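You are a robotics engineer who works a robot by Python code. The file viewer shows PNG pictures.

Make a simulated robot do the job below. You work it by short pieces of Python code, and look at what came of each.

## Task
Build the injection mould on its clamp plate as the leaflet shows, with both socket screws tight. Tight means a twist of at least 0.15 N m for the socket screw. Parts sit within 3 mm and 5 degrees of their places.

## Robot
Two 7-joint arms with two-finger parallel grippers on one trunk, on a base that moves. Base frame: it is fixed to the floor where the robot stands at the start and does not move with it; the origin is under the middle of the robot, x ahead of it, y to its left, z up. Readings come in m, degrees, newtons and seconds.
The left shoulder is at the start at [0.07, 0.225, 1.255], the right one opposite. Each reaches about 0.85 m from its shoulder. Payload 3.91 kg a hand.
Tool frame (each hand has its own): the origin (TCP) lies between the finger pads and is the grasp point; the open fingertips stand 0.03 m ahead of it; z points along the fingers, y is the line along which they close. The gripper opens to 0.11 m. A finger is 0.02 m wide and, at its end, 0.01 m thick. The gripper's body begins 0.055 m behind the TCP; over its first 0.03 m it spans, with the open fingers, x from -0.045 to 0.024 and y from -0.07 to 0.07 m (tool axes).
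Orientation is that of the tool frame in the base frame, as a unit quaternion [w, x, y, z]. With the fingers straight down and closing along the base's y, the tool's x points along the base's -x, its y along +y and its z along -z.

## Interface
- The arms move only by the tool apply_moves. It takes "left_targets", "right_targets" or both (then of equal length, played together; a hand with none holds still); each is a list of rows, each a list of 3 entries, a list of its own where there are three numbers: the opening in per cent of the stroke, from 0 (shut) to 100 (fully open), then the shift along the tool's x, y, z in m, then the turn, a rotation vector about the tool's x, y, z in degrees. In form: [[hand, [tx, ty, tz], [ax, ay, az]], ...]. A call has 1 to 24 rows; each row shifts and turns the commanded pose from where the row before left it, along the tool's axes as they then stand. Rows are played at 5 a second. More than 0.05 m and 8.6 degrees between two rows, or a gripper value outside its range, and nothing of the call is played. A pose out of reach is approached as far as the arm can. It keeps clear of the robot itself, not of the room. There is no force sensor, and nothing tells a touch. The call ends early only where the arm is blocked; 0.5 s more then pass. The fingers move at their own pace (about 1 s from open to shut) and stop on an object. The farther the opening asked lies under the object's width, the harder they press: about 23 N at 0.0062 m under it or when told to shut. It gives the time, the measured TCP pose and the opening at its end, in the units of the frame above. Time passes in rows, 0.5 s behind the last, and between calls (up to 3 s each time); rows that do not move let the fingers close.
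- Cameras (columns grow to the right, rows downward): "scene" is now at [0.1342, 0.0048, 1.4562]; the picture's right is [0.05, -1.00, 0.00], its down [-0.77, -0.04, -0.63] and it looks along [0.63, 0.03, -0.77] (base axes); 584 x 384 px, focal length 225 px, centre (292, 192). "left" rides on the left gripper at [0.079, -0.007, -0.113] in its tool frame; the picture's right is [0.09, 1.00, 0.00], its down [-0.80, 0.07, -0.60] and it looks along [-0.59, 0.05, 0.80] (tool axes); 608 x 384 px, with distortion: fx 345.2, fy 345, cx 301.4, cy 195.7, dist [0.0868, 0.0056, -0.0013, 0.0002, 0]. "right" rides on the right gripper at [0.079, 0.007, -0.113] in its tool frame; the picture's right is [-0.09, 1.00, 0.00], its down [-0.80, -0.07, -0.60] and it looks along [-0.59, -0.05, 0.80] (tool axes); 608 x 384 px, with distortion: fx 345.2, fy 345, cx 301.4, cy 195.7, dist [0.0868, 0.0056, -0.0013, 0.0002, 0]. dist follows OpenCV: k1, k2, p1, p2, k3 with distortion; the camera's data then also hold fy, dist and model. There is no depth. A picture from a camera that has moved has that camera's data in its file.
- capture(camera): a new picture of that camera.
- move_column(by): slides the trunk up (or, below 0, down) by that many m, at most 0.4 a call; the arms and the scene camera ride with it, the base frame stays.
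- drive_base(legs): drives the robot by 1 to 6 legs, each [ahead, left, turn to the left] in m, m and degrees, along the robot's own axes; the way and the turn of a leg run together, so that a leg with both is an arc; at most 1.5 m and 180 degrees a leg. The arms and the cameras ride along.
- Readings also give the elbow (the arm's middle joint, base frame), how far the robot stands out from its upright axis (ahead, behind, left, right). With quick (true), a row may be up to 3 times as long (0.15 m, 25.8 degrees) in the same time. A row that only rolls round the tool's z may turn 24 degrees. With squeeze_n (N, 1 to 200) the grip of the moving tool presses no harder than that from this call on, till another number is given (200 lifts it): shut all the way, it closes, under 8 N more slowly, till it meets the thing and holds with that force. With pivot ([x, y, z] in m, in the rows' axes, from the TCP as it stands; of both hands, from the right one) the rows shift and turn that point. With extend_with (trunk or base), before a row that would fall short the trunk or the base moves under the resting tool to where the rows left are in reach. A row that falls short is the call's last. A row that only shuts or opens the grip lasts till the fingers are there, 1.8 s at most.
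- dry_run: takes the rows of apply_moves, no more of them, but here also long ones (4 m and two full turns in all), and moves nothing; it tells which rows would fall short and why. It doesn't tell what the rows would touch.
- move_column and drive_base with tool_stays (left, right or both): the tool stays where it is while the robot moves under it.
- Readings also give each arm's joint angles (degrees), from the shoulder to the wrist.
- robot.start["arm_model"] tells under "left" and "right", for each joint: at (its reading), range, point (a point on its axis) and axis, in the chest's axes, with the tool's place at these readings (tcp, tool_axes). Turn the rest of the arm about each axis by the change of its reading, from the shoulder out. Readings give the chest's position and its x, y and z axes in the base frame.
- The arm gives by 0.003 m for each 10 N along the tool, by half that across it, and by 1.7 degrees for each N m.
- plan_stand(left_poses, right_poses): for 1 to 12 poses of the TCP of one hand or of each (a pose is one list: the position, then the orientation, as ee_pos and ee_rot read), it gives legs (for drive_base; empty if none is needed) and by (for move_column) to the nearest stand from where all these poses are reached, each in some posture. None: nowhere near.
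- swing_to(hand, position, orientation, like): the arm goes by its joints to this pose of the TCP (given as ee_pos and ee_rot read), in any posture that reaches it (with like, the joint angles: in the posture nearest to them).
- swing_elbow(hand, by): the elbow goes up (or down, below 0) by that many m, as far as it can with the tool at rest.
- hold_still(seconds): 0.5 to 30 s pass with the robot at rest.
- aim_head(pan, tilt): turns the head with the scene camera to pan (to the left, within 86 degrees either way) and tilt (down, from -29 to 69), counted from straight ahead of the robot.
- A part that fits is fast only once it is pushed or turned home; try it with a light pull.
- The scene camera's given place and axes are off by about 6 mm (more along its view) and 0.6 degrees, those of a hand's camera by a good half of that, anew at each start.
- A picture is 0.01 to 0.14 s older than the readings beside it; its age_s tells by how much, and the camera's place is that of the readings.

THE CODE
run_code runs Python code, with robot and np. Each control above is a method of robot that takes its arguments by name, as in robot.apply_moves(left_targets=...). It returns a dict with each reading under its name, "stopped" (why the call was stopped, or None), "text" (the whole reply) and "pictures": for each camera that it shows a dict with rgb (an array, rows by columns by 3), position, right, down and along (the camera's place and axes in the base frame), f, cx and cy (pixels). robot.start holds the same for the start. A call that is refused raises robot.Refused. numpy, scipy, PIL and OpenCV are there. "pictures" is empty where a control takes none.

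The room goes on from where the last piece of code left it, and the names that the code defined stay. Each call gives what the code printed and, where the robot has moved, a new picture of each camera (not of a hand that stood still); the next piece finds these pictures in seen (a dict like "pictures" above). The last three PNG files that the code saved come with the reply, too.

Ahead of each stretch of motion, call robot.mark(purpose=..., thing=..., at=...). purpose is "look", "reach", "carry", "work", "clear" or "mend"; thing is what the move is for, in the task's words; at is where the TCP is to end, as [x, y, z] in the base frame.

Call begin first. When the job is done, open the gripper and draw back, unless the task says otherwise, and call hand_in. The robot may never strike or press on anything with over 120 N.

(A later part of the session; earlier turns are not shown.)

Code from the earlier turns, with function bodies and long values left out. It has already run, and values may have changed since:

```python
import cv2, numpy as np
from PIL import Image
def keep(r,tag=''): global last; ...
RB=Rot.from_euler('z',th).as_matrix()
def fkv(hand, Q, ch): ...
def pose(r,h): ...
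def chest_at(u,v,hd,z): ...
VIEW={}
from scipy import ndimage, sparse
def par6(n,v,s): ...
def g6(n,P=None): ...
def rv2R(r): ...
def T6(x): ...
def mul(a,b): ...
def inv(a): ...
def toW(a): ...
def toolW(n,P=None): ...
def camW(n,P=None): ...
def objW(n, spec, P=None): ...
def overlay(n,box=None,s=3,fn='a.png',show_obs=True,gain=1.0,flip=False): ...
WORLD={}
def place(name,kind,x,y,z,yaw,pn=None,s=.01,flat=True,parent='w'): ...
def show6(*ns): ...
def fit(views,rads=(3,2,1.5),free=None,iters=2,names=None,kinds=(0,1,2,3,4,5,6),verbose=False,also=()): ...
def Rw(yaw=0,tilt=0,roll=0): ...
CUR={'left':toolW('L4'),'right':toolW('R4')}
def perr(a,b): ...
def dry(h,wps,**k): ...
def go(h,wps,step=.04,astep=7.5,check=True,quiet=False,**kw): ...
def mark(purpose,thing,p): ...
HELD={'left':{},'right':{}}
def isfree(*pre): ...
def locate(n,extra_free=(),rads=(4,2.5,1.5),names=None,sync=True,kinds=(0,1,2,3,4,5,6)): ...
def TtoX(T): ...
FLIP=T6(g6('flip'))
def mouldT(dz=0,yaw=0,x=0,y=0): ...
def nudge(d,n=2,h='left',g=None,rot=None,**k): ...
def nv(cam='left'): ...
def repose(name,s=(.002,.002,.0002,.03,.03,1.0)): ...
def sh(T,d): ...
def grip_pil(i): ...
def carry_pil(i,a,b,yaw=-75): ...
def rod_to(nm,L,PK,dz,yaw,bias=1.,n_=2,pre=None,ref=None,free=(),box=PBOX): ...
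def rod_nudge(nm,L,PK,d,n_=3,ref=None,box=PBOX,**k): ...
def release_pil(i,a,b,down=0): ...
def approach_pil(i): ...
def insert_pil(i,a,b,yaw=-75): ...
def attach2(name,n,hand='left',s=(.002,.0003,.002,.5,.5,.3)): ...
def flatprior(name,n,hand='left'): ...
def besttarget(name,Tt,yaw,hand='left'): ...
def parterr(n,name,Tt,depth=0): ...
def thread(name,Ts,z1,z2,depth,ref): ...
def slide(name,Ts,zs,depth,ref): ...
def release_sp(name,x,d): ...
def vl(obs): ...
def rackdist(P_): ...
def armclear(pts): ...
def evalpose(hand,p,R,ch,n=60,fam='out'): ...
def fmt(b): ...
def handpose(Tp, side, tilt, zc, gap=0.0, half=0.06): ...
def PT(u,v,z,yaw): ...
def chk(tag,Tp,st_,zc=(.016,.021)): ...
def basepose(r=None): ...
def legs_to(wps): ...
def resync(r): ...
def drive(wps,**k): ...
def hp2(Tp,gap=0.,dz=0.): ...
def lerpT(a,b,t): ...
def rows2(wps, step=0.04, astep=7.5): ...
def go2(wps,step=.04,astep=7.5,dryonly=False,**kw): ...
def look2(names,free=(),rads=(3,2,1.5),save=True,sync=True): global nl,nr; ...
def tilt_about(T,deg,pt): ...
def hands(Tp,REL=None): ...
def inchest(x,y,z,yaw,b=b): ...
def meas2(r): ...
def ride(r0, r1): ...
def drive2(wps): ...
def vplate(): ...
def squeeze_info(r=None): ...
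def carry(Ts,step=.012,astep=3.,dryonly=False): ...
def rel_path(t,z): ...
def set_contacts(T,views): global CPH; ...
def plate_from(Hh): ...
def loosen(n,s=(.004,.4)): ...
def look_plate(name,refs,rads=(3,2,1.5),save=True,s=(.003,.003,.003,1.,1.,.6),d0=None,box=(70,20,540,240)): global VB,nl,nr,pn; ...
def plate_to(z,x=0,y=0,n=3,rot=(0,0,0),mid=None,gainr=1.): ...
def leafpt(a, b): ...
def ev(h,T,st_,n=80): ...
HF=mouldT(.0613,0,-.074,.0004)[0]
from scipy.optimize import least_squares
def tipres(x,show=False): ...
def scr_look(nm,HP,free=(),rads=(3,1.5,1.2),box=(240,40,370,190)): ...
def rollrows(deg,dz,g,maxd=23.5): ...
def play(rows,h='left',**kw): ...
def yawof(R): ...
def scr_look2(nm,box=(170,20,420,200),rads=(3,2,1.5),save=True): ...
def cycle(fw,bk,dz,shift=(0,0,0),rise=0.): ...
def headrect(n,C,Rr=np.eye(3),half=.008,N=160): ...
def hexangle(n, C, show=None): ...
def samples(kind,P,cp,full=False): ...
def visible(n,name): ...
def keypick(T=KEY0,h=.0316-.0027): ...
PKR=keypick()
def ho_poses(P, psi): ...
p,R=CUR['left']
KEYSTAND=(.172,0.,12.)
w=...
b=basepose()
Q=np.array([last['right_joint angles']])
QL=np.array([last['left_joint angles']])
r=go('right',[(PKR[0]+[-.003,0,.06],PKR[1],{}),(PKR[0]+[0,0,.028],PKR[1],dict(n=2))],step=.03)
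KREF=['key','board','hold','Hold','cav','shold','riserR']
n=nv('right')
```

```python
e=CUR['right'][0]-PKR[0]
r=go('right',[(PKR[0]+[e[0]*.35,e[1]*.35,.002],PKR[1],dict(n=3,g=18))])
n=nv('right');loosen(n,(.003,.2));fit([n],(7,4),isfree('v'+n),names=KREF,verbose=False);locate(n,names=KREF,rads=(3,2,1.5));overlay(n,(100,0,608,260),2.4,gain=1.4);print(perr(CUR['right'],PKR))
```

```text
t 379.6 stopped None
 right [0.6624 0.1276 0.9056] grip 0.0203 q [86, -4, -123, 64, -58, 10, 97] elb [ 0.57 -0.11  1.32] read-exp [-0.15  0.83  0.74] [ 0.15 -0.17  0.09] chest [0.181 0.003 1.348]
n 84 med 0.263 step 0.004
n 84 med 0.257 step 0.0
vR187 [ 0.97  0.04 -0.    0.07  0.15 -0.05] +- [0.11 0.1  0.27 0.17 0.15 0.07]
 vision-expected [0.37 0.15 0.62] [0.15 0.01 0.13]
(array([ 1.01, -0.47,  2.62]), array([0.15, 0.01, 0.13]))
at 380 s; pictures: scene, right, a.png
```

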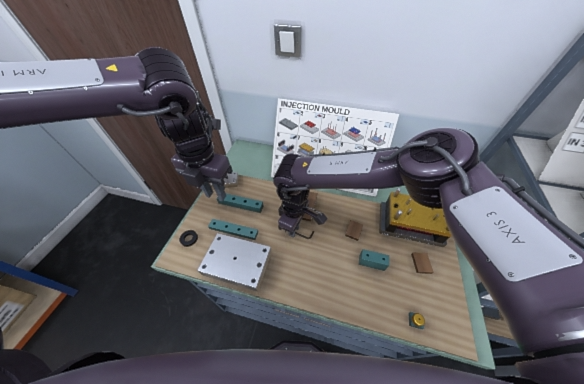

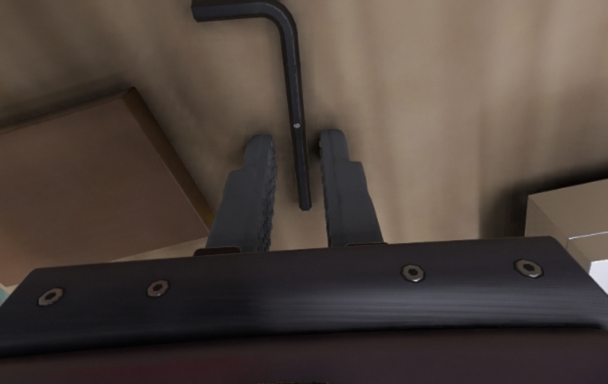

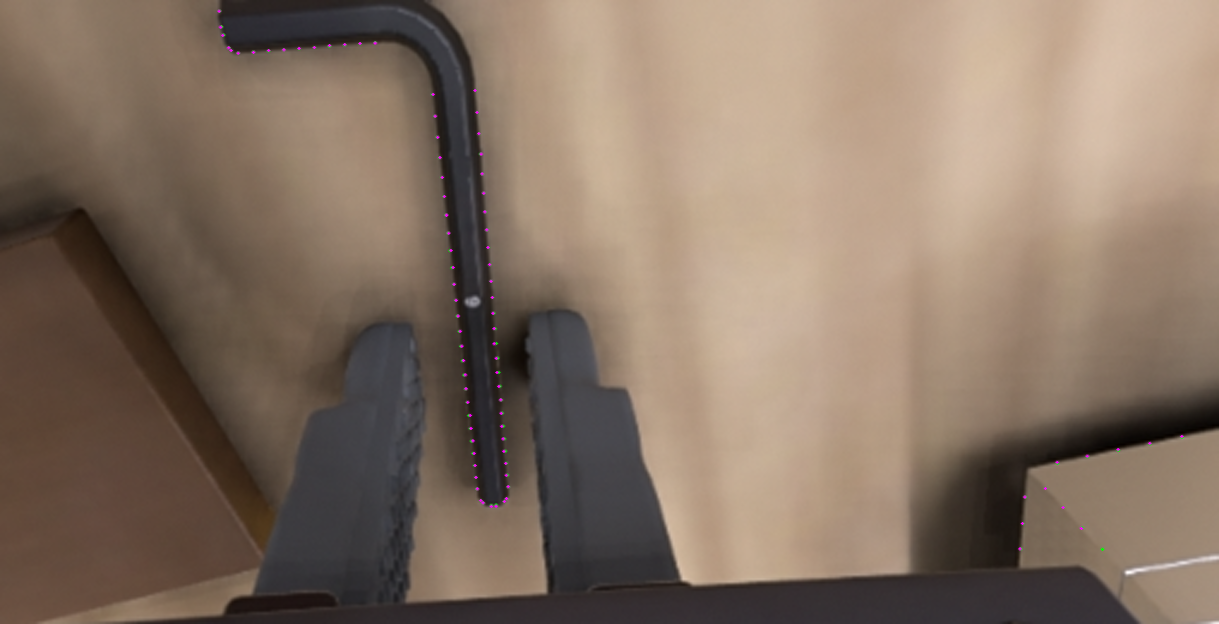

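```python
r=go('right',[(PKR[0]+[.0002,0,-.0009],PKR[1],dict(n=2,g=13)),(PKR[0]+[.0002,0,-.0009],PKR[1],dict(n=1,g=0))])
n=nv('right');loosen(n,(.003,.2));pnk=repose('key',s=(.001,.001,.0002,.1,.1,1));locate(n,(pnk,),names=KREF,rads=(4,3,2,1.5));print(perr(CUR['right'],PKR))
A=mul(inv(toolW(n)),objW(n,WORLD['key']));print(A[0]*1e3,A[1].round(3))
overlay(n,(100,0,608,260),2.4,gain=1.4);
```

```text
t 380.9 stopped None
 right [0.6606 0.1267 0.9031] grip 0.0061 q [86, -4, -123, 64, -58, 10, 97] elb [ 0.57 -0.11  1.32] read-exp [-1.53 -0.68  1.14] [0.   0.   0.18] chest [0.18  0.001 1.347]
n 36 med 0.19 step 0.007
vR188 [ 0.56  0.84 -1.08 -0.01  0.05 -0.14] +- [0.14 0.11 0.43 0.2  0.18 0.11]
key_188 [648.71  70.87 873.96  -0.01   0.    76.85] +- [0. 0. 0. 0. 0. 0.]
 vision-expected [-1.48 -0.18  0.31] [-0.08  0.07  0.06]
(array([-1.28, -0.18, -0.59]), array([-0.08,  0.07,  0.06]))
[57.4887 -1.1631 28.3897] [[-1.    -0.001  0.001]
 [-0.001  1.     0.001]
 [-0.001  0.001 -1.   ]]
at 381 s; pictures: scene, right, a.png
```

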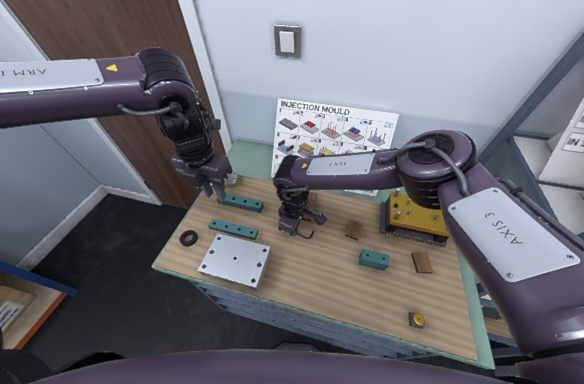

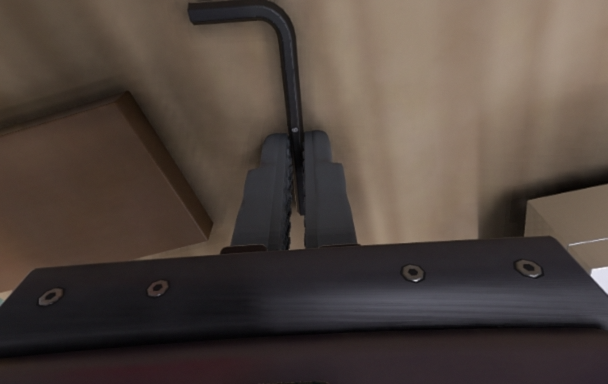

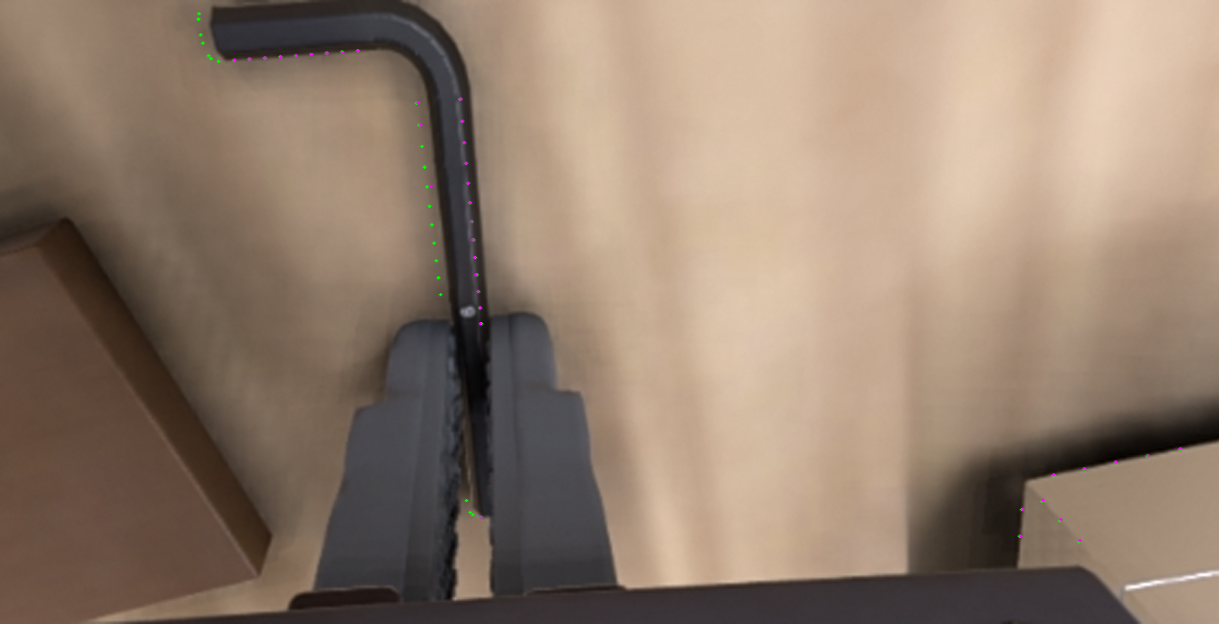

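```python
WORLD.pop('key');par6('keyR',[-.0575,0,-.0284,0,0,0],[.0005,.0003,.0005,3,1,.5]);HELD['right']['key']=('key','keyR',('flip','flip','tool'))
print(FLIP[1])
mark('carry','hex key',[.634,.115,1.01])
r=nudge([0,0,.02],2,h='right')
n=nv('right');loosen(n,(.003,.2));locate(n,('keyR',),names=KREF,rads=(6,4,3,2,1.5));overlay(n,(100,0,608,260),2.4,gain=1.4)
HOP=np.array([.64,.14,1.07])
for psi in(77,60):
    a,b_=ho_poses(HOP,psi);p=CUR['right'][0]
    print(psi,a[0].round(3),b_[0].round(3));dry('right',[(p+[0,0,.04],Rw(76.85,15),{}),(a[0],a[1],{})],astep=8)
    print(ev('right',a,(.181,.002,11.7,1.347)),ev('left',b_,(.181,.002,11.7,1.347)))
```

```text
[[-1.  0.  0.]
 [ 0.  1.  0.]
 [-0.  0. -1.]]
t 381.8 stopped None
 right [0.6609 0.1275 0.9215] grip 0.0061 q [88, -3, -122, 67, -60, 10, 97] elb [ 0.57 -0.11  1.33] read-exp [ 0.26  0.34 -0.76] [ 0.08 -0.07  0.03] chest [0.18  0.001 1.347]
n 70 med 0.199 step 0.002
vR189 [ 0.27  0.64 -0.07  0.09 -0.18 -0.01] +- [0.47 0.83 0.47 0.19 0.16 0.19]
keyR [-57.4    0.46 -28.48   0.11   0.01  -0.2 ] +- [0.09 0.1  0.44 1.18 0.46 0.15]
 vision-expected [ 0.18  0.41 -0.53] [ 0.1  -0.23  0.1 ]
77 [0.633 0.112 1.012] [0.635 0.141 1.078]
12 rows: every row is in reach
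m47 c0.13 q[46, 45, -98, 96, 25, 19, 54] elb[ 0.49 -0.37  1.19] m22 c0.57 q[116, 12, -125, 96, -59, 22, -33] elb[0.46 0.34 1.47]
60 [0.626 0.115 1.012] [0.636 0.143 1.078]
12 rows: every row is in reach
m41 c0.14 q[42, 41, -103, 102, 42, 0, 48] elb[ 0.48 -0.35  1.17] m20 c0.57 q[117, 12, -126, 96, -57, 23, -49] elb[0.46 0.33 1.47]
at 382 s; pictures: scene, right, a.png
```

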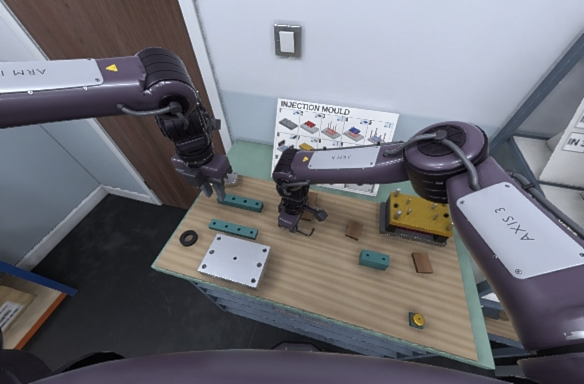

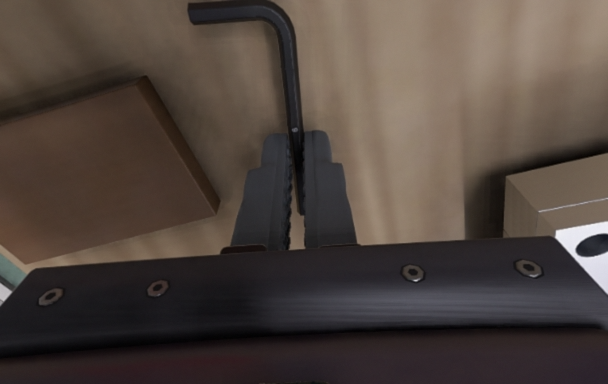

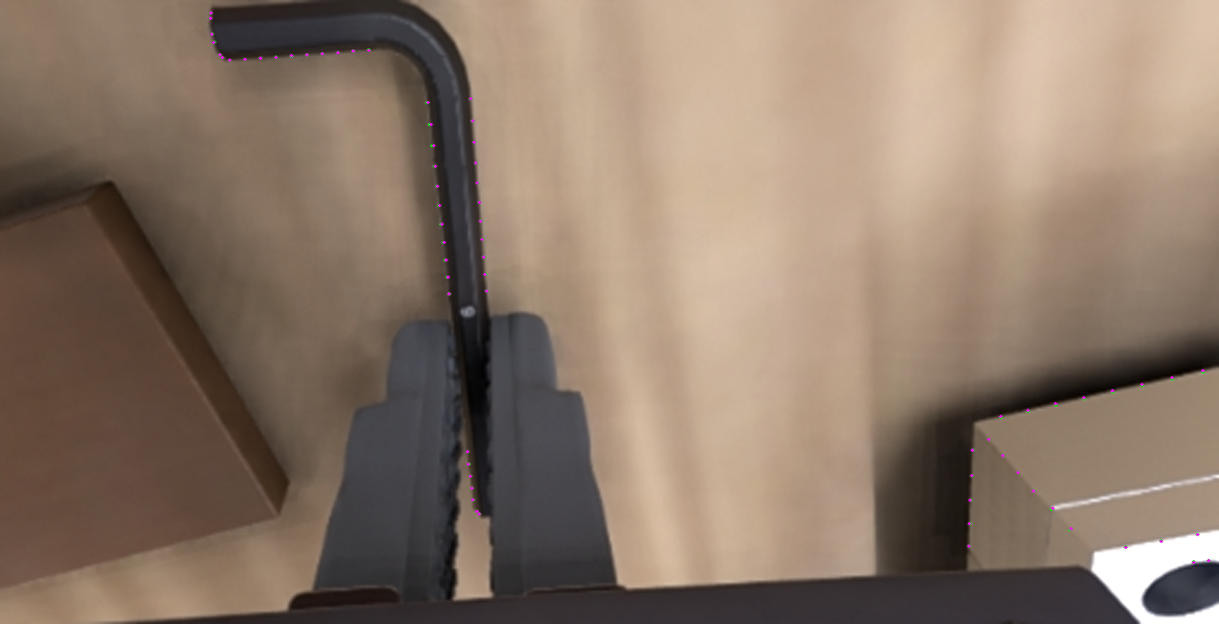

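```python
a,b_=ho_poses(HOP,77);p=CUR['right'][0];CUR['left']=toW(pose(last,'left'))
R1=(p+[0,0,.04],Rw(76.85,15));R2=lerpT(R1,a,.7)
w=[dict(right=R1),dict(right=R2,left=(np.array([.605,.26,1.135]),Rw(-187))),dict(right=a,left=(np.array([.625,.18,1.135]),Rw(-192)),n=3,g={'left':22,'right':0}),dict(left=sh(b_,[0,0,.042]),n=3)]
go2(w,astep=7.5,dryonly=True)
r=go2(w,astep=7.5)
resync(r)
nr=nv('right');nl=nv('left');loosen(nr,(.002,.2));loosen(nl,(.002,.2))
fit([nr],(3,2,1.5),isfree('keyR'),names=['key']);show6('keyR')
VIEW[nl]['objs']['key']=('key','keyW','w2') if False else None
Tk=objW(nr,HELD['right']['key']);print(Tk)
del VIEW[nl]['objs']['key']
```

```text
17 every row is in reach
t 386.3 stopped None
 left [0.6359 0.1423 1.1191] grip 0.0243 q [115, 16, -115, 96, -70, 22, -36] elb [0.45 0.35 1.46] read-exp [ 0.81  1.2  -0.9 ] [ 0.01  0.11 -0.1 ]
 right [0.6335 0.1136 1.0115] grip 0.0061 q [59, 41, -116, 96, 38, 15, 62] elb [ 0.52 -0.35  1.22] read-exp [-0.02  1.78 -0.5 ] [-0.11  0.12  0.14] chest [ 0.18  -0.001  1.347]
n 45 med 0.204 step 0.0
keyR [-57.45   0.5  -28.44   0.6   -0.    -0.26] +- [0.09 0.09 0.45 1.15 0.45 0.14]
(array([0.6395, 0.1401, 0.9546]), array([[ 0.0065, -0.9768, -0.2141],
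       [ 0.0022,  0.2141, -0.9768],
       [ 1.    ,  0.0059,  0.0035]]))
at 386 s; pictures: scene, right, left
```

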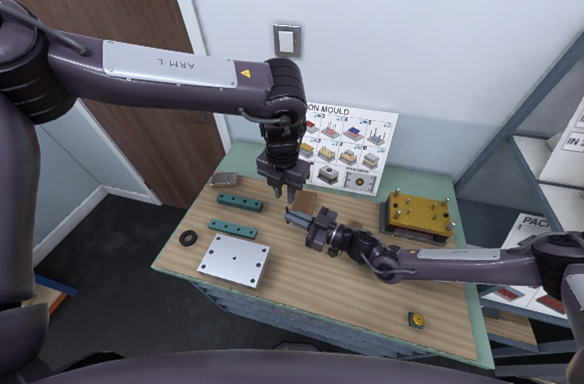

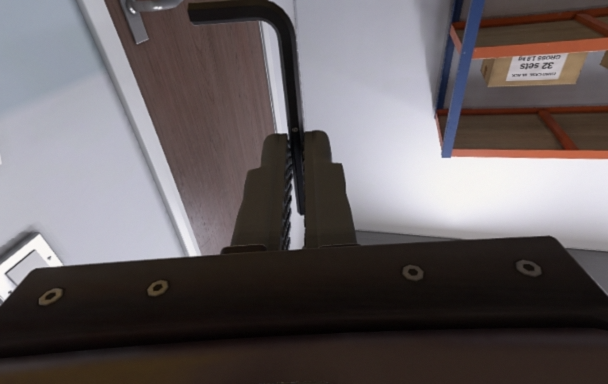

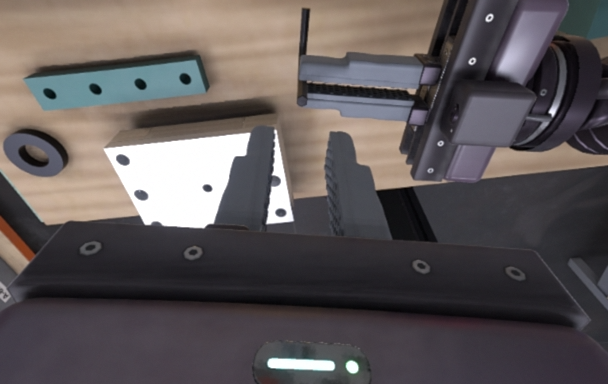

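```python
def ho_poses(P,psi):
    RR=Rw(psi,90)@rv2R([0,0,np.pi]);pr=np.array(P)-[0,0,.0575]-RR[:,2]*.0284
    RL=Rw(psi-90);pl=np.array(P)+[0,0,.008]-RL[:,0]*.005
    return (pr,RR),(pl,RL)
a,b_=ho_poses(HOP,77);print(a[1][:,0].round(2),(-a[1][:,1]).round(2),(-b_[1][:,0]).round(2))
Z=[0,0,0]
rl=[[22,[0,0,-.02],Z]]+[[22,[0,0,0],[0,0,-22.5]] for i in range(8)]
rr=[[0,Z,Z]]+[[0,Z,[0,0,22.5]] for i in range(8)]
print(robot.dry_run(left_targets=rl,right_targets=rr)['text'])
print([l for l in last['text'].split('\n') if 'allow' in l])
```

```text
[-0.  0.  1.] [-0.97  0.22 -0.  ] [ 0.97 -0.22 -0.  ]
every row is in reach
["left joints allow a turn about the tool's z of: [150.0, -210.0]", "right joints allow a turn about the tool's z of: [180.0, -250.0]"]
at 386 s; pictures: scene
```

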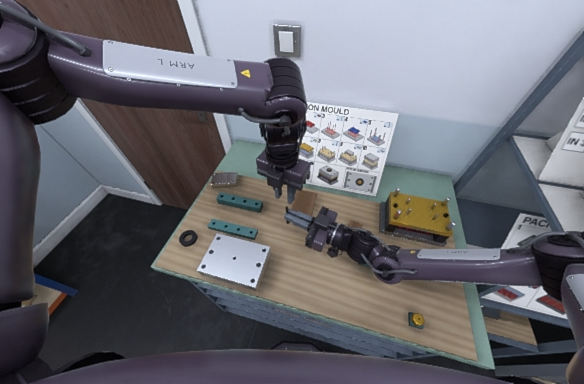

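```python
def ho_poses(P,psi):
    RR=Rw(psi,90)@rv2R([0,0,np.pi]);pr=np.array(P)-[0,0,.0575]-RR[:,2]*.0284
    RL=Rw(psi+90);pl=np.array(P)+[0,0,.008]-RL[:,0]*.005
    return (pr,RR),(pl,RL)
p,R=CUR['right']
r=go('right',[(p+[0,0,-.008],R@rv2R([0,0,-np.pi/2]),dict(n=5)),(p+[0,0,-.02],R@rv2R([0,0,-np.pi]),dict(n=5))],astep=20)
resync(r)
def ho_look(save=True,freeR=True):
    global nl,nr
    nr=nv('right');nl=nv('left');loosen(nr,(.002,.2));loosen(nl,(.002,.2))
    if 'key' in HELD['right']:
        fit([nr],(3,2,1.5),isfree('keyR'),names=['key']);show6('keyR')
    fit([nl],(6,4,2.5,1.5),isfree('v'+nl),names=['cav','hold','Hold','board','shold','riserR']);show6('v'+nl)
    return nl,nr
ho_look()
Tk=objW(nr,HELD['right']['key'])
par6('keyUp',[0,0,0,0,90,0],[0]*6);print(T6(g6('keyUp'))[1].round(2));print(Tk)
```

```text
Traceback (most recent call last):
  File "code179", line 6, in <module>
    r=go('right',[(p+[0,0,-.008],R@rv2R([0,0,-np.pi/2]),dict(n=5)),(p+[0,0,-.02],R@rv2R([0,0,-np.pi]),dict(n=5))],astep=20)
  File "code25", line 29, in go
    r=keep(robot.apply_moves(**{h+'_targets':rows[i:i+24]},**kw))
           ~~~~~~~~~~~~~~~~~^^^^^^^^^^^^^^^^^^^^^^^^^^^^^^^^^^^^
Refused: row 6 steps farther than a row can; nothing moved
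at 386 s; pictures: scene
```

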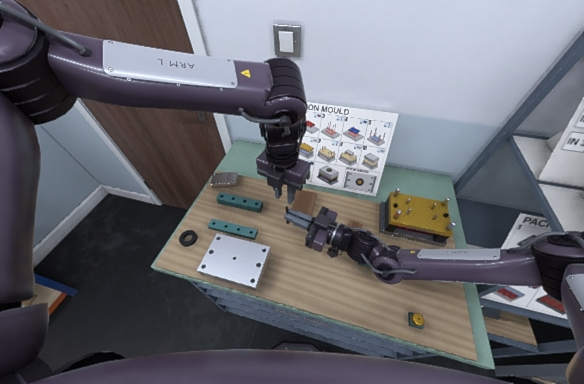

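```python
p,R=CUR['right']
r=go('right',[(p+[0,0,-.008],R@rv2R([0,0,-np.pi/2]),dict(n=5)),(p+[0,0,-.016],R@rv2R([0,0,-np.pi]),dict(n=5))],astep=20)
resync(r)
def ho_look(save=True,freeR=True):
    global nl,nr
    nr=nv('right');nl=nv('left');loosen(nr,(.002,.2));loosen(nl,(.002,.2))
    if 'key' in HELD['right']:
        fit([nr],(3,2,1.5),isfree('keyR'),names=['key']);show6('keyR')
    fit([nl],(6,4,2.5,1.5),isfree('v'+nl),names=['cav','hold','Hold','board','shold','riserR']);show6('v'+nl)
    return nl,nr
ho_look()
Tk=objW(nr,HELD['right']['key']);print(Tk)
```

```text
t 388.7 stopped None
 right [0.6324 0.1124 0.9947] grip 0.0061 q [61, 38, -123, 91, 45, 14, -114] elb [ 0.53 -0.33  1.22] read-exp [-1.08 -1.22 -0.8 ] [-0.05  0.17 -0.29] chest [ 0.181 -0.001  1.347]
n 45 med 0.205 step 0.023
keyR [-57.39   0.44 -28.44   0.29   0.04  -0.26] +- [0.09 0.09 0.44 1.16 0.45 0.14]
n 474 med 0.236 step 0.003
vL193 [-0.65  0.27  0.53 -0.12 -0.18  0.04] +- [0.37 0.25 0.23 0.05 0.09 0.03]
(array([0.6401, 0.1397, 1.0517]), array([[-0.0103,  0.9727, -0.232 ],
       [ 0.0003, -0.232 , -0.9727],
       [-0.9999, -0.01  ,  0.0021]]))
at 389 s; pictures: scene, right
```

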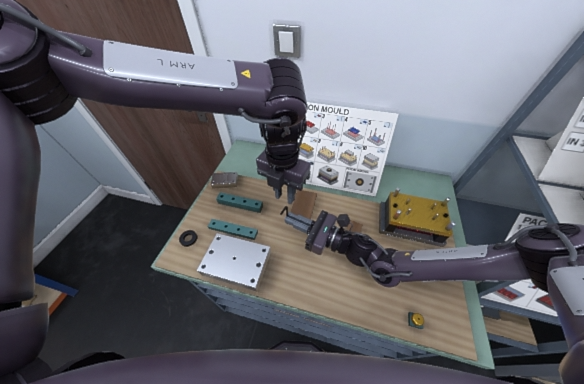

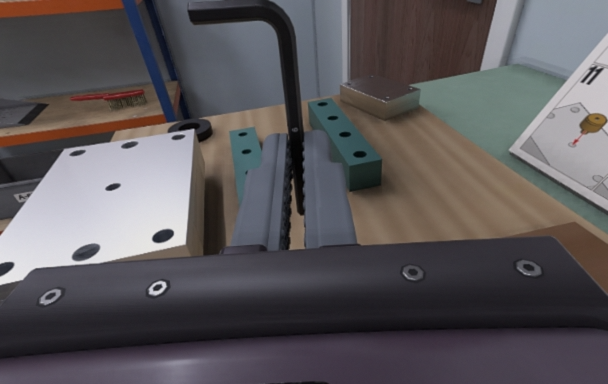

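```python
par6('kfix',[0,0,0,-90,0,90],[0]*6);KF=T6(g6('kfix'))
fit([nr],(8,6,4,2.5,1.5),isfree('v'+nr),names=['cav','hold','Hold','core']);show6('v'+nr)
def keyU_from(Tk): return mul(Tk,inv(KF))
Tk=objW(nr,HELD['right']['key']);x=TtoX(keyU_from(Tk));print(np.round(x,4))
par6('keyU',x,[.001]*3+[.4,.4,.8]);VIEW[nl]['objs']['key']=('key','kfix',('flip','keyU','w'))
fit([nl],(4,2.5,1.5),isfree('keyU'),names=['key']);show6('keyU')
Image.fromarray(np.hstack([overlay(nl,(220,20,400,200),4,None,gain=1.3),overlay(nr,(150,0,450,225),3.2,None,gain=1.3)])).save('a.png')
```

```text
n 721 med 0.333 step 0.013
vR192 [ 1.18 -0.85 -0.88 -0.02  0.06 -0.07] +- [0.14 0.13 0.16 0.03 0.02 0.03]
[  0.6413   0.1389   1.0508  -0.0007   0.6459 166.5118]
n 554 med 0.232 step 0.002
keyU [ 640.57  139.52 1051.56   -0.04    0.45  166.69] +- [0.49 0.13 0.78 0.13 0.27 0.32]
at 389 s; pictures: a.png
```

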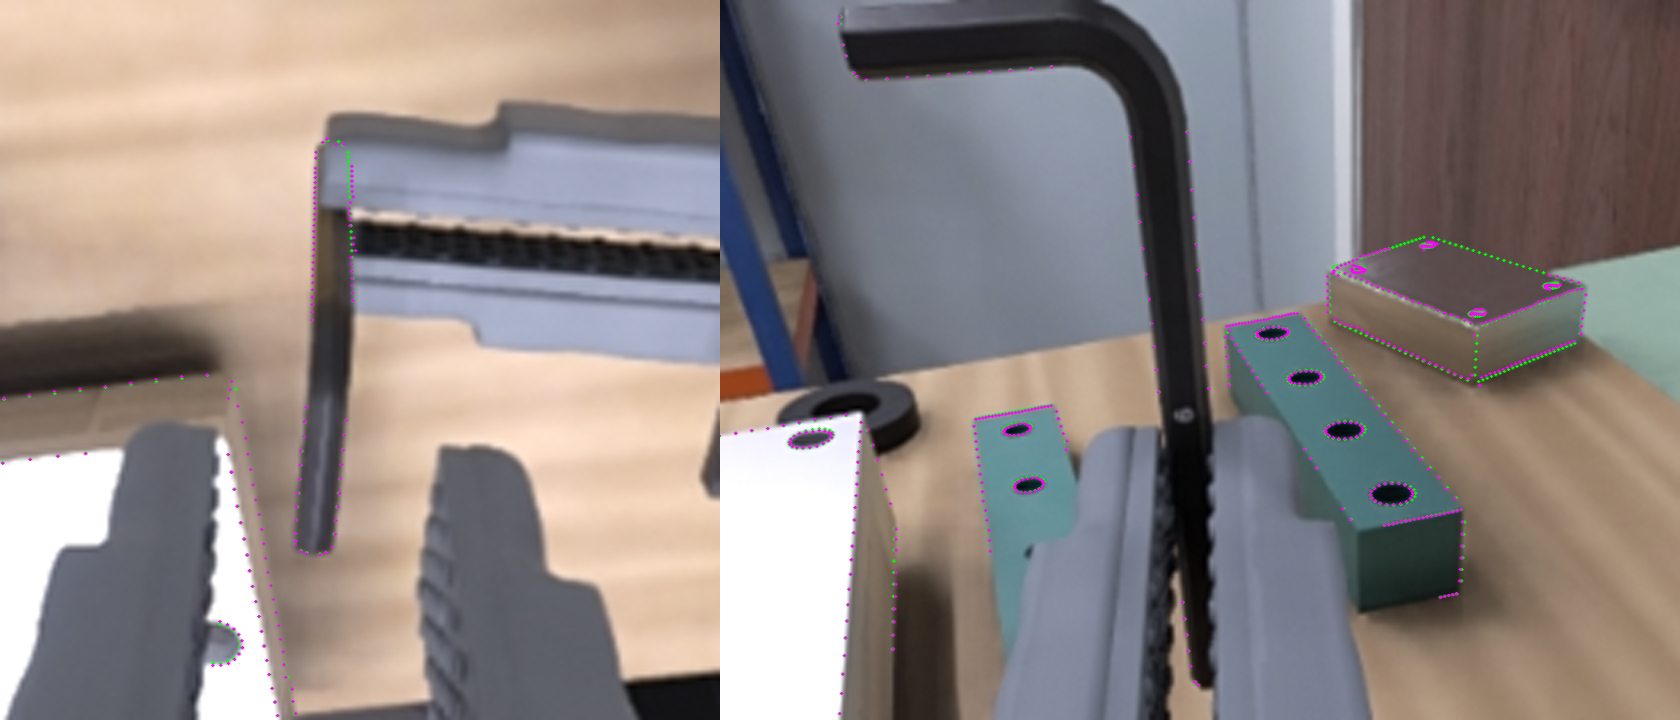

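```python
CUR['left']=toolW(nl);CUR['right']=toolW(nr)
KU=T6(g6('keyU'));TG=mul(KU,mul(T6([.006,0,.008,0,0,0]),FLIP));print(perr(CUR['left'],TG))
mark('reach','hex key',TG[0])
r=go('left',[(TG[0]+[0,0,.028],TG[1],dict(n=2)),(TG[0],TG[1],dict(n=3,g=16))])
def ho_look2():
    global nl,nr
    nr=nv('right');nl=nv('left');loosen(nr,(.002,.2));loosen(nl,(.002,.2))
    fit([nl],(6,4,2.5,1.5),isfree('v'+nl),names=['cav','hold','Hold','board','shold','riserR']);show6('v'+nl)
    par6('keyU',g6('keyU'),[.001,.001,.001,.3,.3,.5]);VIEW[nl]['objs']['key']=('key','kfix',('flip','keyU','w'))
    fit([nl],(6,4,2.5,1.5),isfree('keyU'),names=['key']);show6('keyU')
    A=mul(inv(mul(toolW(nl),inv(FLIP))),T6(g6('keyU')));print('key in left (flip frame)',np.round(TtoX(A),4))
    Image.fromarray(np.hstack([overlay(nl,(220,20,400,245),3.2,None,gain=1.3),overlay(nr,(150,0,450,225),3.2,None,gain=1.3)])).save('a.png');return A
A=ho_look2()
```

```text
(array([-0.02,  0.81, 60.09]), array([-0.02, -0.53,  0.26]))
t 390.3 stopped None
 left [0.6347 0.1409 1.0605] grip 0.0174 q [109, 15, -118, 95, -66, 16, -36] elb [0.46 0.35 1.43] read-exp [-0.12 -0.02  0.9 ] [0.07 0.01 0.1 ] chest [ 0.181 -0.001  1.347]
n 293 med 0.233 step 0.001
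vL195 [ 0.24  0.06 -0.11 -0.09 -0.13  0.04] +- [0.45 0.28 0.52 0.11 0.12 0.06]
n 365 med 0.212 step 0.001
keyU [ 640.75  139.5  1051.6    -0.19    0.37  166.74] +- [0.51 0.11 0.57 0.11 0.24 0.24]
key in left (flip frame) [-0.0067 -0.0001 -0.0083  0.2452 -0.0447 -0.1119]
at 390 s; pictures: scene, right, left, a.png
```

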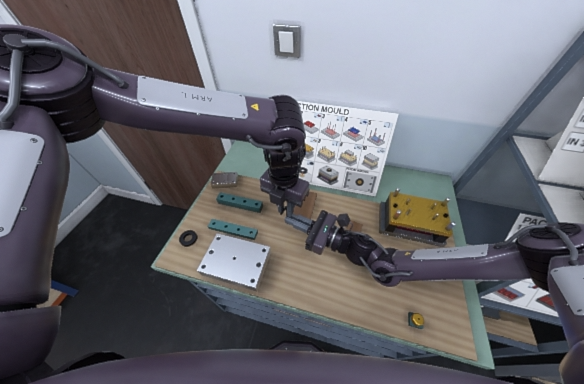

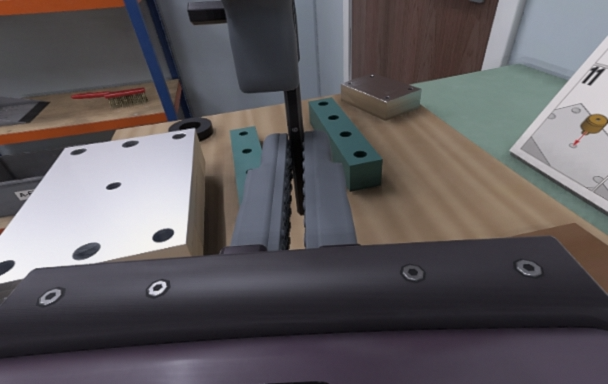

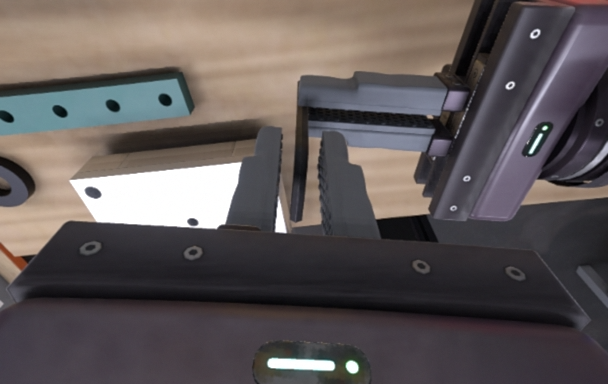

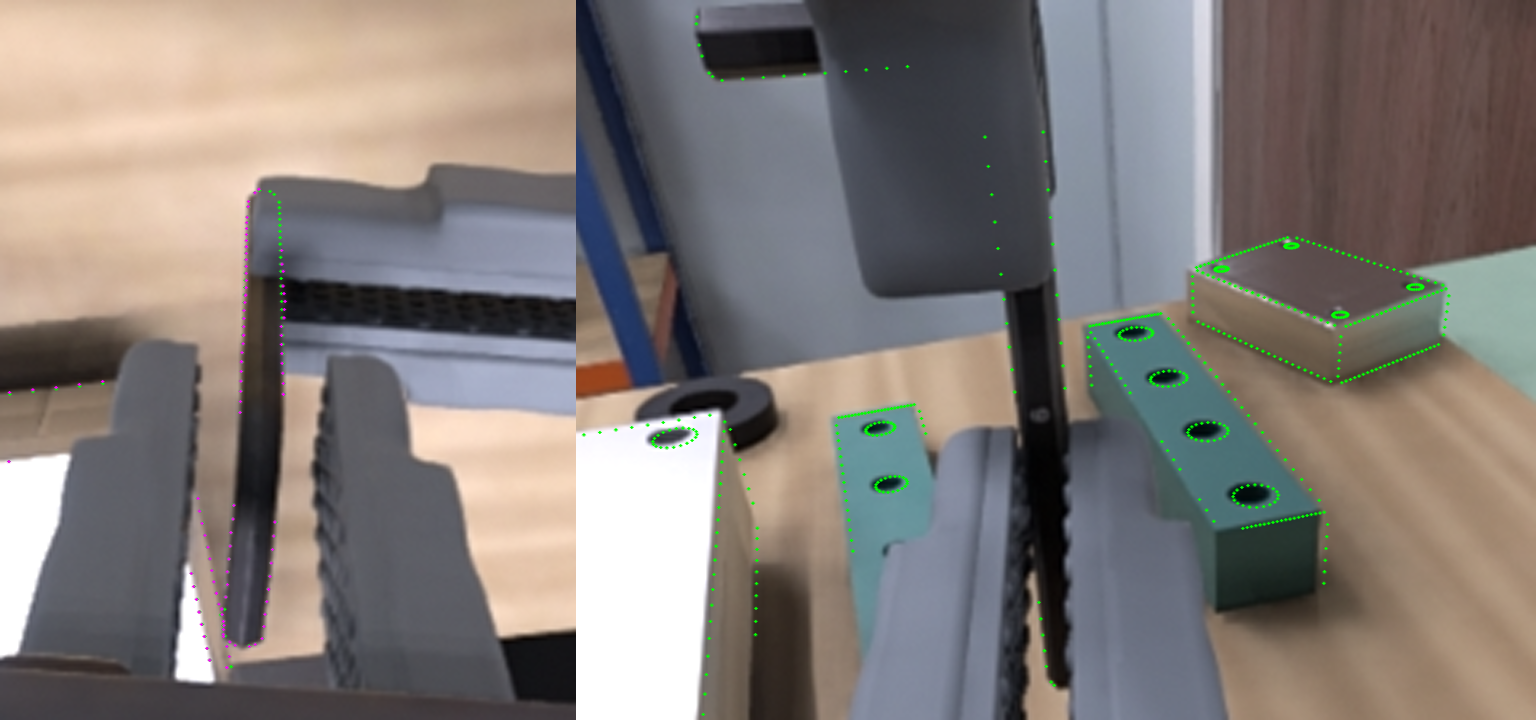

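```python
CUR['left']=toolW(nl)
r=go2([dict(g={'left':0,'right':0},n=1)]);
assert .004<r['left_grip_width']<.0075
pR,RR=CUR['right']
r=go2([dict(g={'left':0,'right':20},n=1),dict(right=(pR-RR[:,2]*.05,RR),n=2)])
HELD['right'].pop('key');x=TtoX(A);par6('keyL',[x[0],0,x[2],0,x[4],0],[.0004,.0002,.0004,.3,.4,.3]);HELD['left']['key']=('key','kfix',('flip','keyL',('flip','flip','tool')))
resync(r)
nr=nv('right');nl=nv('left');loosen(nr,(.002,.2));loosen(nl,(.002,.2))
fit([nl],(6,4,2.5,1.5),isfree('v'+nl,'keyL'),names=['key','cav','hold','Hold','board','shold','riserR']);show6('v'+nl,'keyL')
fit([nr],(8,6,4,2.5,1.5),isfree('v'+nr),names=['cav','hold','Hold','core']);show6('v'+nr)
Tk=objW(nl,HELD['left']['key']);par6('keyU',TtoX(keyU_from(Tk)),[.002]*3+[.6]*3);show6('keyU');VIEW[nr]['objs']['key']=('key','kfix',('flip','keyU','w'))
Image.fromarray(np.hstack([overlay(nl,(220,20,400,245),3.2,None,gain=1.3),overlay(nr,(150,0,450,225),3.2,None,gain=1.3)])).save('a.png')
```

```text
t 391.1 stopped None
 left [0.6349 0.1411 1.061 ] grip 0.0056 q [109, 15, -118, 95, -66, 16, -36] elb [0.46 0.35 1.43] read-exp [0.64 0.18 1.09] [-0.01  0.19 -0.07]
 right [0.6326 0.1124 0.9952] grip 0.0061 q [61, 38, -123, 91, 45, 14, -114] elb [ 0.53 -0.33  1.22] read-exp [-1.42  1.24  1.7 ] [-0.11 -0.05  0.45] chest [ 0.181 -0.001  1.347]
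t 392.6 stopped None
 left [0.6338 0.1402 1.059 ] grip 0.0056 q [109, 15, -118, 94, -66, 16, -36] elb [0.46 0.35 1.43] read-exp [-0.38 -0.73 -0.91] [ 0.1   0.18 -0.07]
 right [0.623  0.0643 0.9943] grip 0.0219 q [61, 45, -126, 96, 47, 19, -116] elb [ 0.52 -0.36  1.23] read-exp [0.38 1.77 0.63] [-0.06 -0.22  0.39] chest [ 0.18  -0.001  1.347]
n 338 med 0.232 step 0.004
vL197 [ 0.96  0.17  0.55 -0.08 -0.04 -0.02] +- [0.45 0.28 0.55 0.11 0.12 0.07]
keyL [-6.8  -0.01 -8.5   0.2  -0.14 -0.03] +- [0.3  0.11 0.32 0.11 0.21 0.24]
n 738 med 0.325 step 0.017
vR196 [ 0.05 -0.94 -0.76 -0.05 -0.01 -0.2 ] +- [0.2  0.16 0.19 0.03 0.02 0.04]
keyU [ 640.84  138.8  1051.94   -0.06    0.56  166.78] +- [0. 0. 0. 0. 0. 0.]
at 393 s; pictures: scene, right, left, a.png
```

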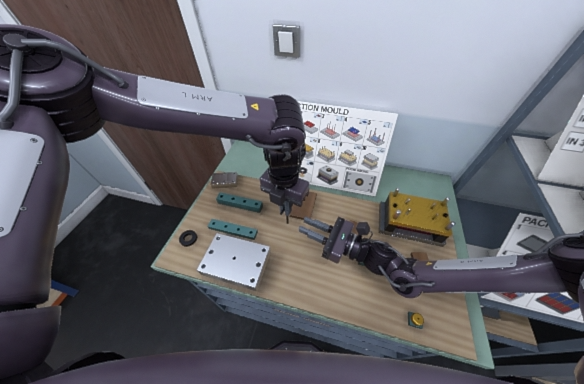

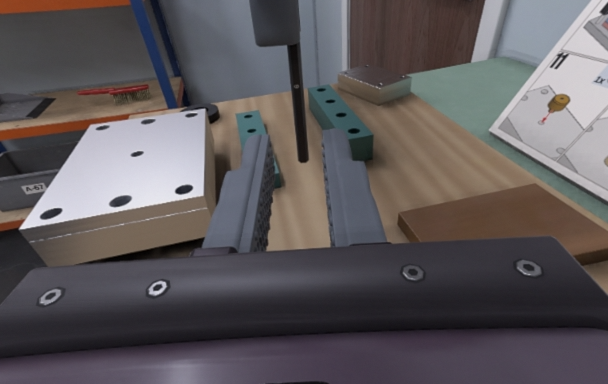

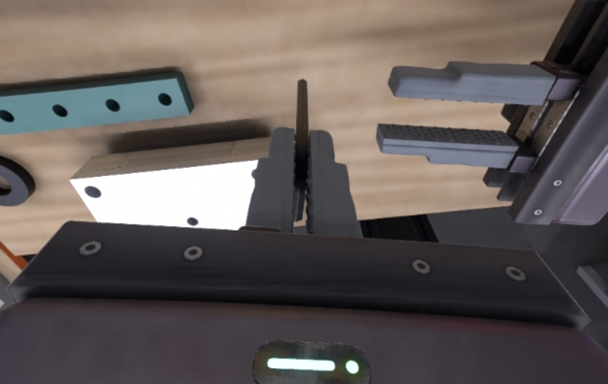

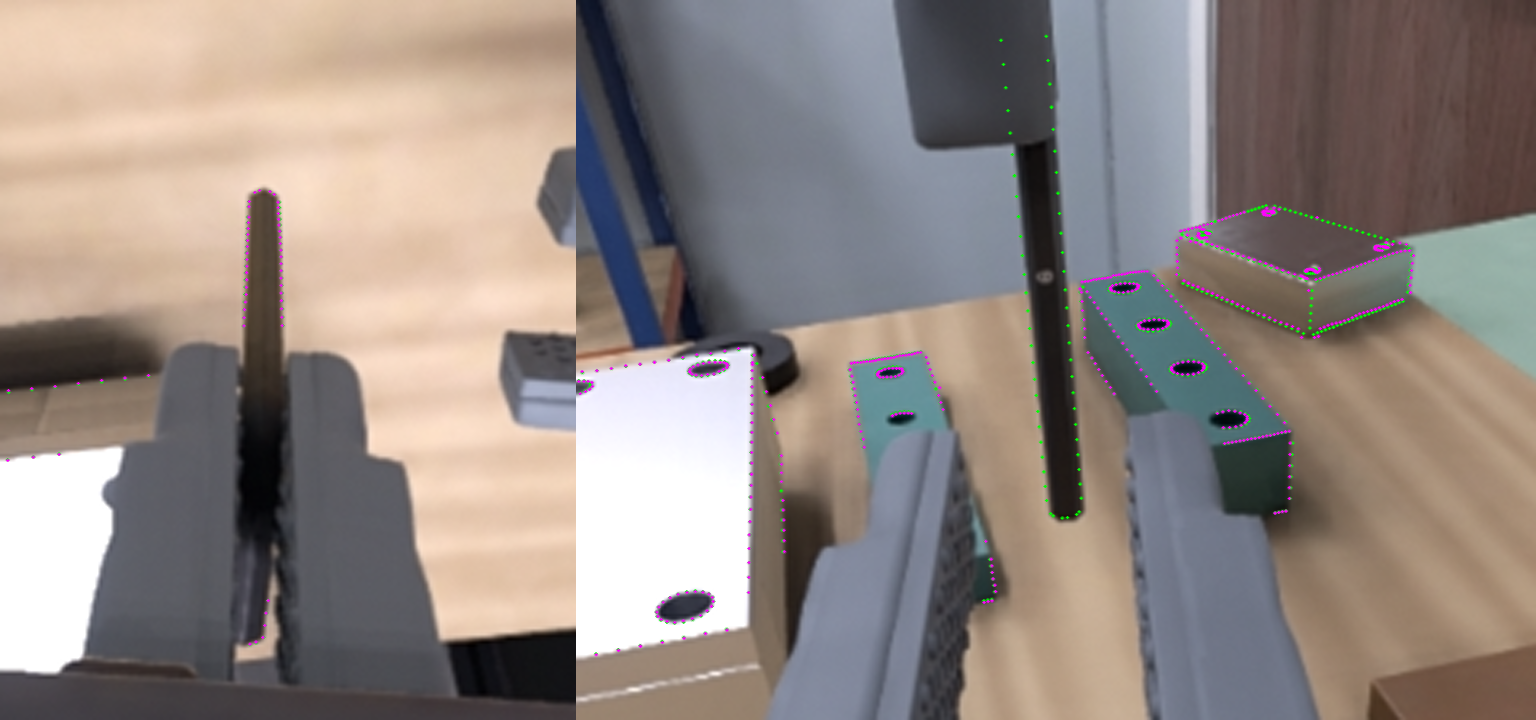

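```python
CUR['left']=toolW(nl);CUR['right']=toolW(nr);pR,RR=CUR['right'];pL,RL=CUR['left']
mark('carry','hex key',HF+[0,0,.104])
w=[dict(left=(pL+[.005,.01,.03],Rw(-185)),right=(pR-RR[:,2]*.02+[0,0,.01],RR),n=2),dict(left=(np.array([.745,.225,1.115]),Rw(-74)),right=(pR-RR[:,2]*.03+[-.01,0,.035],RR))]
r=go2(w,astep=8.3)
Q=np.array([last['right_joint angles']]);QL=np.array([last['left_joint angles']]);b=basepose();MST=(.178,-.15,-26.)
for t in np.linspace(0,1,6):
    s=np.array(b)+(np.array(MST)-b)*t;T,A_,pts,ax=fkv('right',Q,chest_at(s[0],s[1],s[2],1.35));TL_=fkv('left',QL,chest_at(s[0],s[1],s[2],1.35))[0]
    print(s.round(3),'elb',(pts[0,3]@RB).round(2),'clear',armclear(pts).round(2),'R',(T[0]@RB).round(2),'L',(TL_[0]@RB).round(2))
    assert armclear(pts)[0]>.08
r=drive([(.166,-.075,-7.),MST])
```

```text
t 396.3 stopped None
 left [0.7446 0.2258 1.1152] grip 0.0056 q [109, 10, -121, 63, -73, 29, 56] elb [0.47 0.33 1.44] read-exp [-0.37  0.84  0.2 ] [ 0.03 -0.16  0.04]
 right [0.6072 0.0349 1.0301] grip 0.0219 q [63, 56, -123, 107, 40, 21, -121] elb [ 0.49 -0.41  1.25] read-exp [1.37 1.45 1.98] [0.05 0.01 0.18] chest [ 0.182 -0.001  1.348]
[ 0.178 -0.001 11.7  ] elb [ 0.49 -0.41  1.26] clear [0.11] R [0.6  0.03 1.04] L [0.74 0.22 1.12]
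[ 0.178 -0.031  4.16 ] elb [ 0.43 -0.48  1.26] clear [0.14] R [ 0.6  -0.05  1.04] L [0.76 0.12 1.12]
[ 0.178 -0.061 -3.38 ] elb [ 0.37 -0.54  1.26] clear [0.16] R [ 0.6  -0.14  1.04] L [0.78 0.01 1.12]
[  0.178  -0.09  -10.92 ] elb [ 0.31 -0.59  1.26] clear [0.14] R [ 0.58 -0.22  1.04] L [ 0.78 -0.1   1.12]
[  0.178  -0.12  -18.46 ] elb [ 0.24 -0.63  1.26] clear [0.16] R [ 0.56 -0.31  1.04] L [ 0.78 -0.21  1.12]
[  0.178  -0.15  -26.   ] elb [ 0.18 -0.67  1.26] clear [0.21] R [ 0.53 -0.38  1.04] L [ 0.76 -0.32  1.12]
t 399.3 stopped None
 left [ 0.7604 -0.3269  1.115 ] grip 0.0056 q [109, 10, -121, 62, -74, 29, 55] elb [ 0.61 -0.08  1.43] read-exp [0. 0. 0.] [0. 0. 0.]
 right [ 0.5338 -0.3902  1.0314] grip 0.0219 q [63, 56, -123, 107, 40, 21, -121] elb [ 0.17 -0.67  1.26] read-exp [0. 0. 0.] [0. 0. 0.] chest [ 0.179 -0.154  1.348]
base [  0.1772  -0.1501 -26.9   ]
at 399 s; pictures: scene, right, left
```

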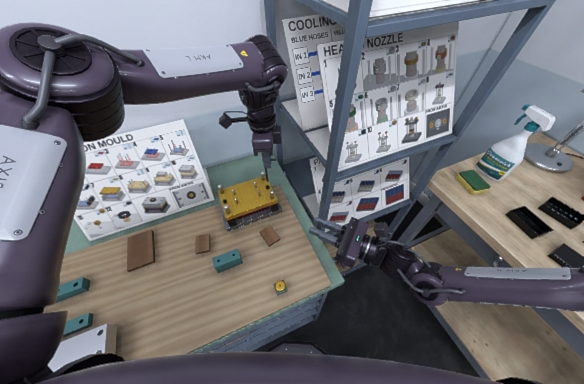

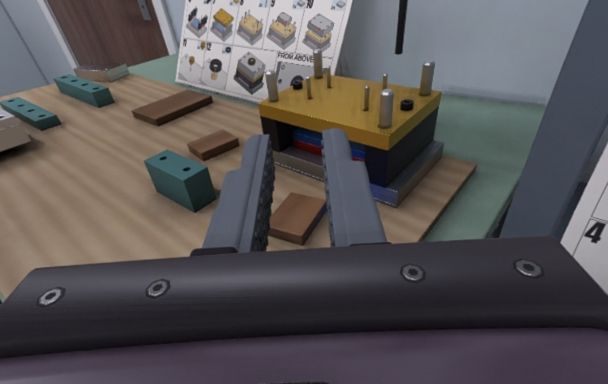

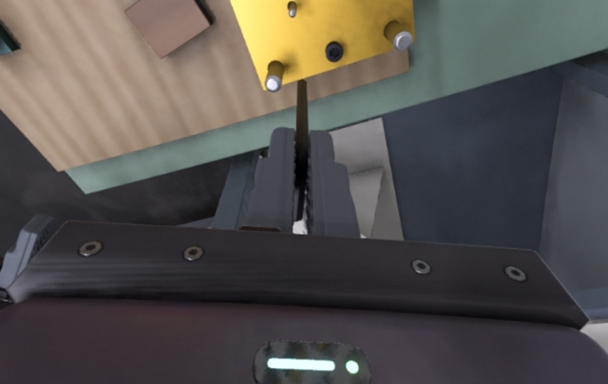

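```python
def sockimg(n,C,th=None,depth=.0045,s=4):
    im=headrect(n,C,half=.006,N=150);lo,hi=np.percentile(im[45:105,45:105],[2,98]);im=np.clip((im-lo)/(hi-lo)*220,0,255).astype(np.uint8)
    im=cv2.cvtColor(cv2.resize(im,None,fx=s,fy=s,interpolation=cv2.INTER_CUBIC),cv2.COLOR_GRAY2RGB)
    if th is not None:
        cp=camW(n)[0]
        for dz,col in((0,(0,255,0)),(depth,(255,0,0))):
            for k in range(6):
                X=C+[.0036*np.cos(np.radians(th+60*k)),.0036*np.sin(np.radians(th+60*k)),-dz];X=cp+(X-cp)*(C[2]-cp[2])/(X[2]-cp[2])-C
                cv2.circle(im,(int((X[0]+.006)/.012*150*s),int((.006-X[1])/.012*150*s)),4,col,-1)
    return im
def sockfit(n,C,th0s=(0,15,30,45)):
    # top face, far wall and floor as three shaded regions
    im=headrect(n,C,half=.006,N=120);a=np.linspace(-6,6,120);X,Y=np.meshgrid(a,-a);cp=camW(n)[0];sl=(cp-C)[:2]/(cp-C)[2];m0=np.hypot(X,Y)<4.8
    def hexm(cx,cy,th,af): return 1/(1+np.exp((np.max([(X-cx)*np.cos(np.radians(th+30+60*k))+(Y-cy)*np.sin(np.radians(th+30+60*k)) for k in range(6)],0)-af)/.05))
    def res(x):
        cx,cy,th,af,dp,bl=x;Hm=hexm(cx,cy,th,af+.15);F=hexm(cx+sl[0]*dp,cy+sl[1]*dp,th,af)*Hm
        g=lambda m:ndimage.gaussian_filter(m,abs(bl)/.1);t,w,f=g(1-Hm),g(Hm-F),g(F)
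        A=np.stack([t,t*X,t*Y,t*X*X,t*X*Y,t*Y*Y,w,f,f*X,f*Y],-1)[m0];c=np.linalg.lstsq(A,im[m0],rcond=None)[0]
        return np.r_[A@c-im[m0],(dp-4.5)*10,(af-3.1)*60]
    o=[least_squares(res,[0,0,th,3.1,4.5,.3],x_scale=[.1,.1,3,.1,.3,.05],max_nfev=25,loss='soft_l1',f_scale=2) for th in th0s];b=min(o,key=lambda s:s.cost)
    return b.x[2]%60,b.x.round(2)
for k,z in(('L165',73.65),('L166',72.86),('L167',71.93),('L168',71.08),('L169',69.95)): print(k,sockfit(k,mouldT(z/1e3,0,-.0741,.0002)[0]))
C1=mul(toolW('L171'),T6([-.0005,0,.0228,0,0,0]))[0];f1=sockfit('L171',C1);print('far',f1)
for k,z in(('L181',73.4),('L182',72.55),('L183',71.52),('L184',70.66)): print(k,sockfit(k,mouldT(z/1e3,0,.074,.0002)[0]))
C0=mouldT(.0692,0,.074,.0002)[0];f0=sockfit('L185',C0);print('near',f0)
Image.fromarray(np.hstack([sockimg('L171',C1+np.r_[f1[1][:2],0]/1e3,f1[0],f1[1][4]/1e3),sockimg('L185',C0+np.r_[f0[1][:2],0]/1e3,f0[0],f0[1][4]/1e3)])).save('a.png')
```

```text
L165 (np.float64(52.684720160397134), array([-0.28,  0.09, 52.68,  3.16,  3.82,  0.34]))
L166 (np.float64(14.803204528856782), array([-0.  ,  0.17, 14.8 ,  3.12,  4.17,  0.36]))
L167 (np.float64(37.74672580173032), array([ -0.1 ,   0.17, -22.25,   3.08,   4.14,   0.4 ]))
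L168 (np.float64(59.5607022024487), array([-0.16,  0.33, 59.56,  2.98,  3.66,  0.32]))
L169 (np.float64(13.527135716409948), array([-0.11,  0.13, 13.53,  3.11,  4.12,  0.35]))
far (np.float64(2.382556754005173), array([-0.18,  0.28,  2.38,  3.17,  4.64,  0.35]))
L181 (np.float64(30.62550614187528), array([-0.26, -0.05, 30.63,  3.12,  3.64,  0.39]))
L182 (np.float64(38.62420723378088), array([ -0.26,  -0.05, -21.38,   3.06,   3.67,   0.34]))
L183 (np.float64(42.702376483751934), array([ -0.36,   0.05, -17.3 ,   3.16,   3.57,   0.38]))
L184 (np.float64(43.50586930450012), array([ -0.4 ,   0.04, -16.49,   3.16,   3.55,   0.36]))
near (np.float64(53.92652179430074), array([-0.18,  0.1 , -6.07,  3.12,  4.38,  0.33]))
at 399 s; pictures: a.png
```

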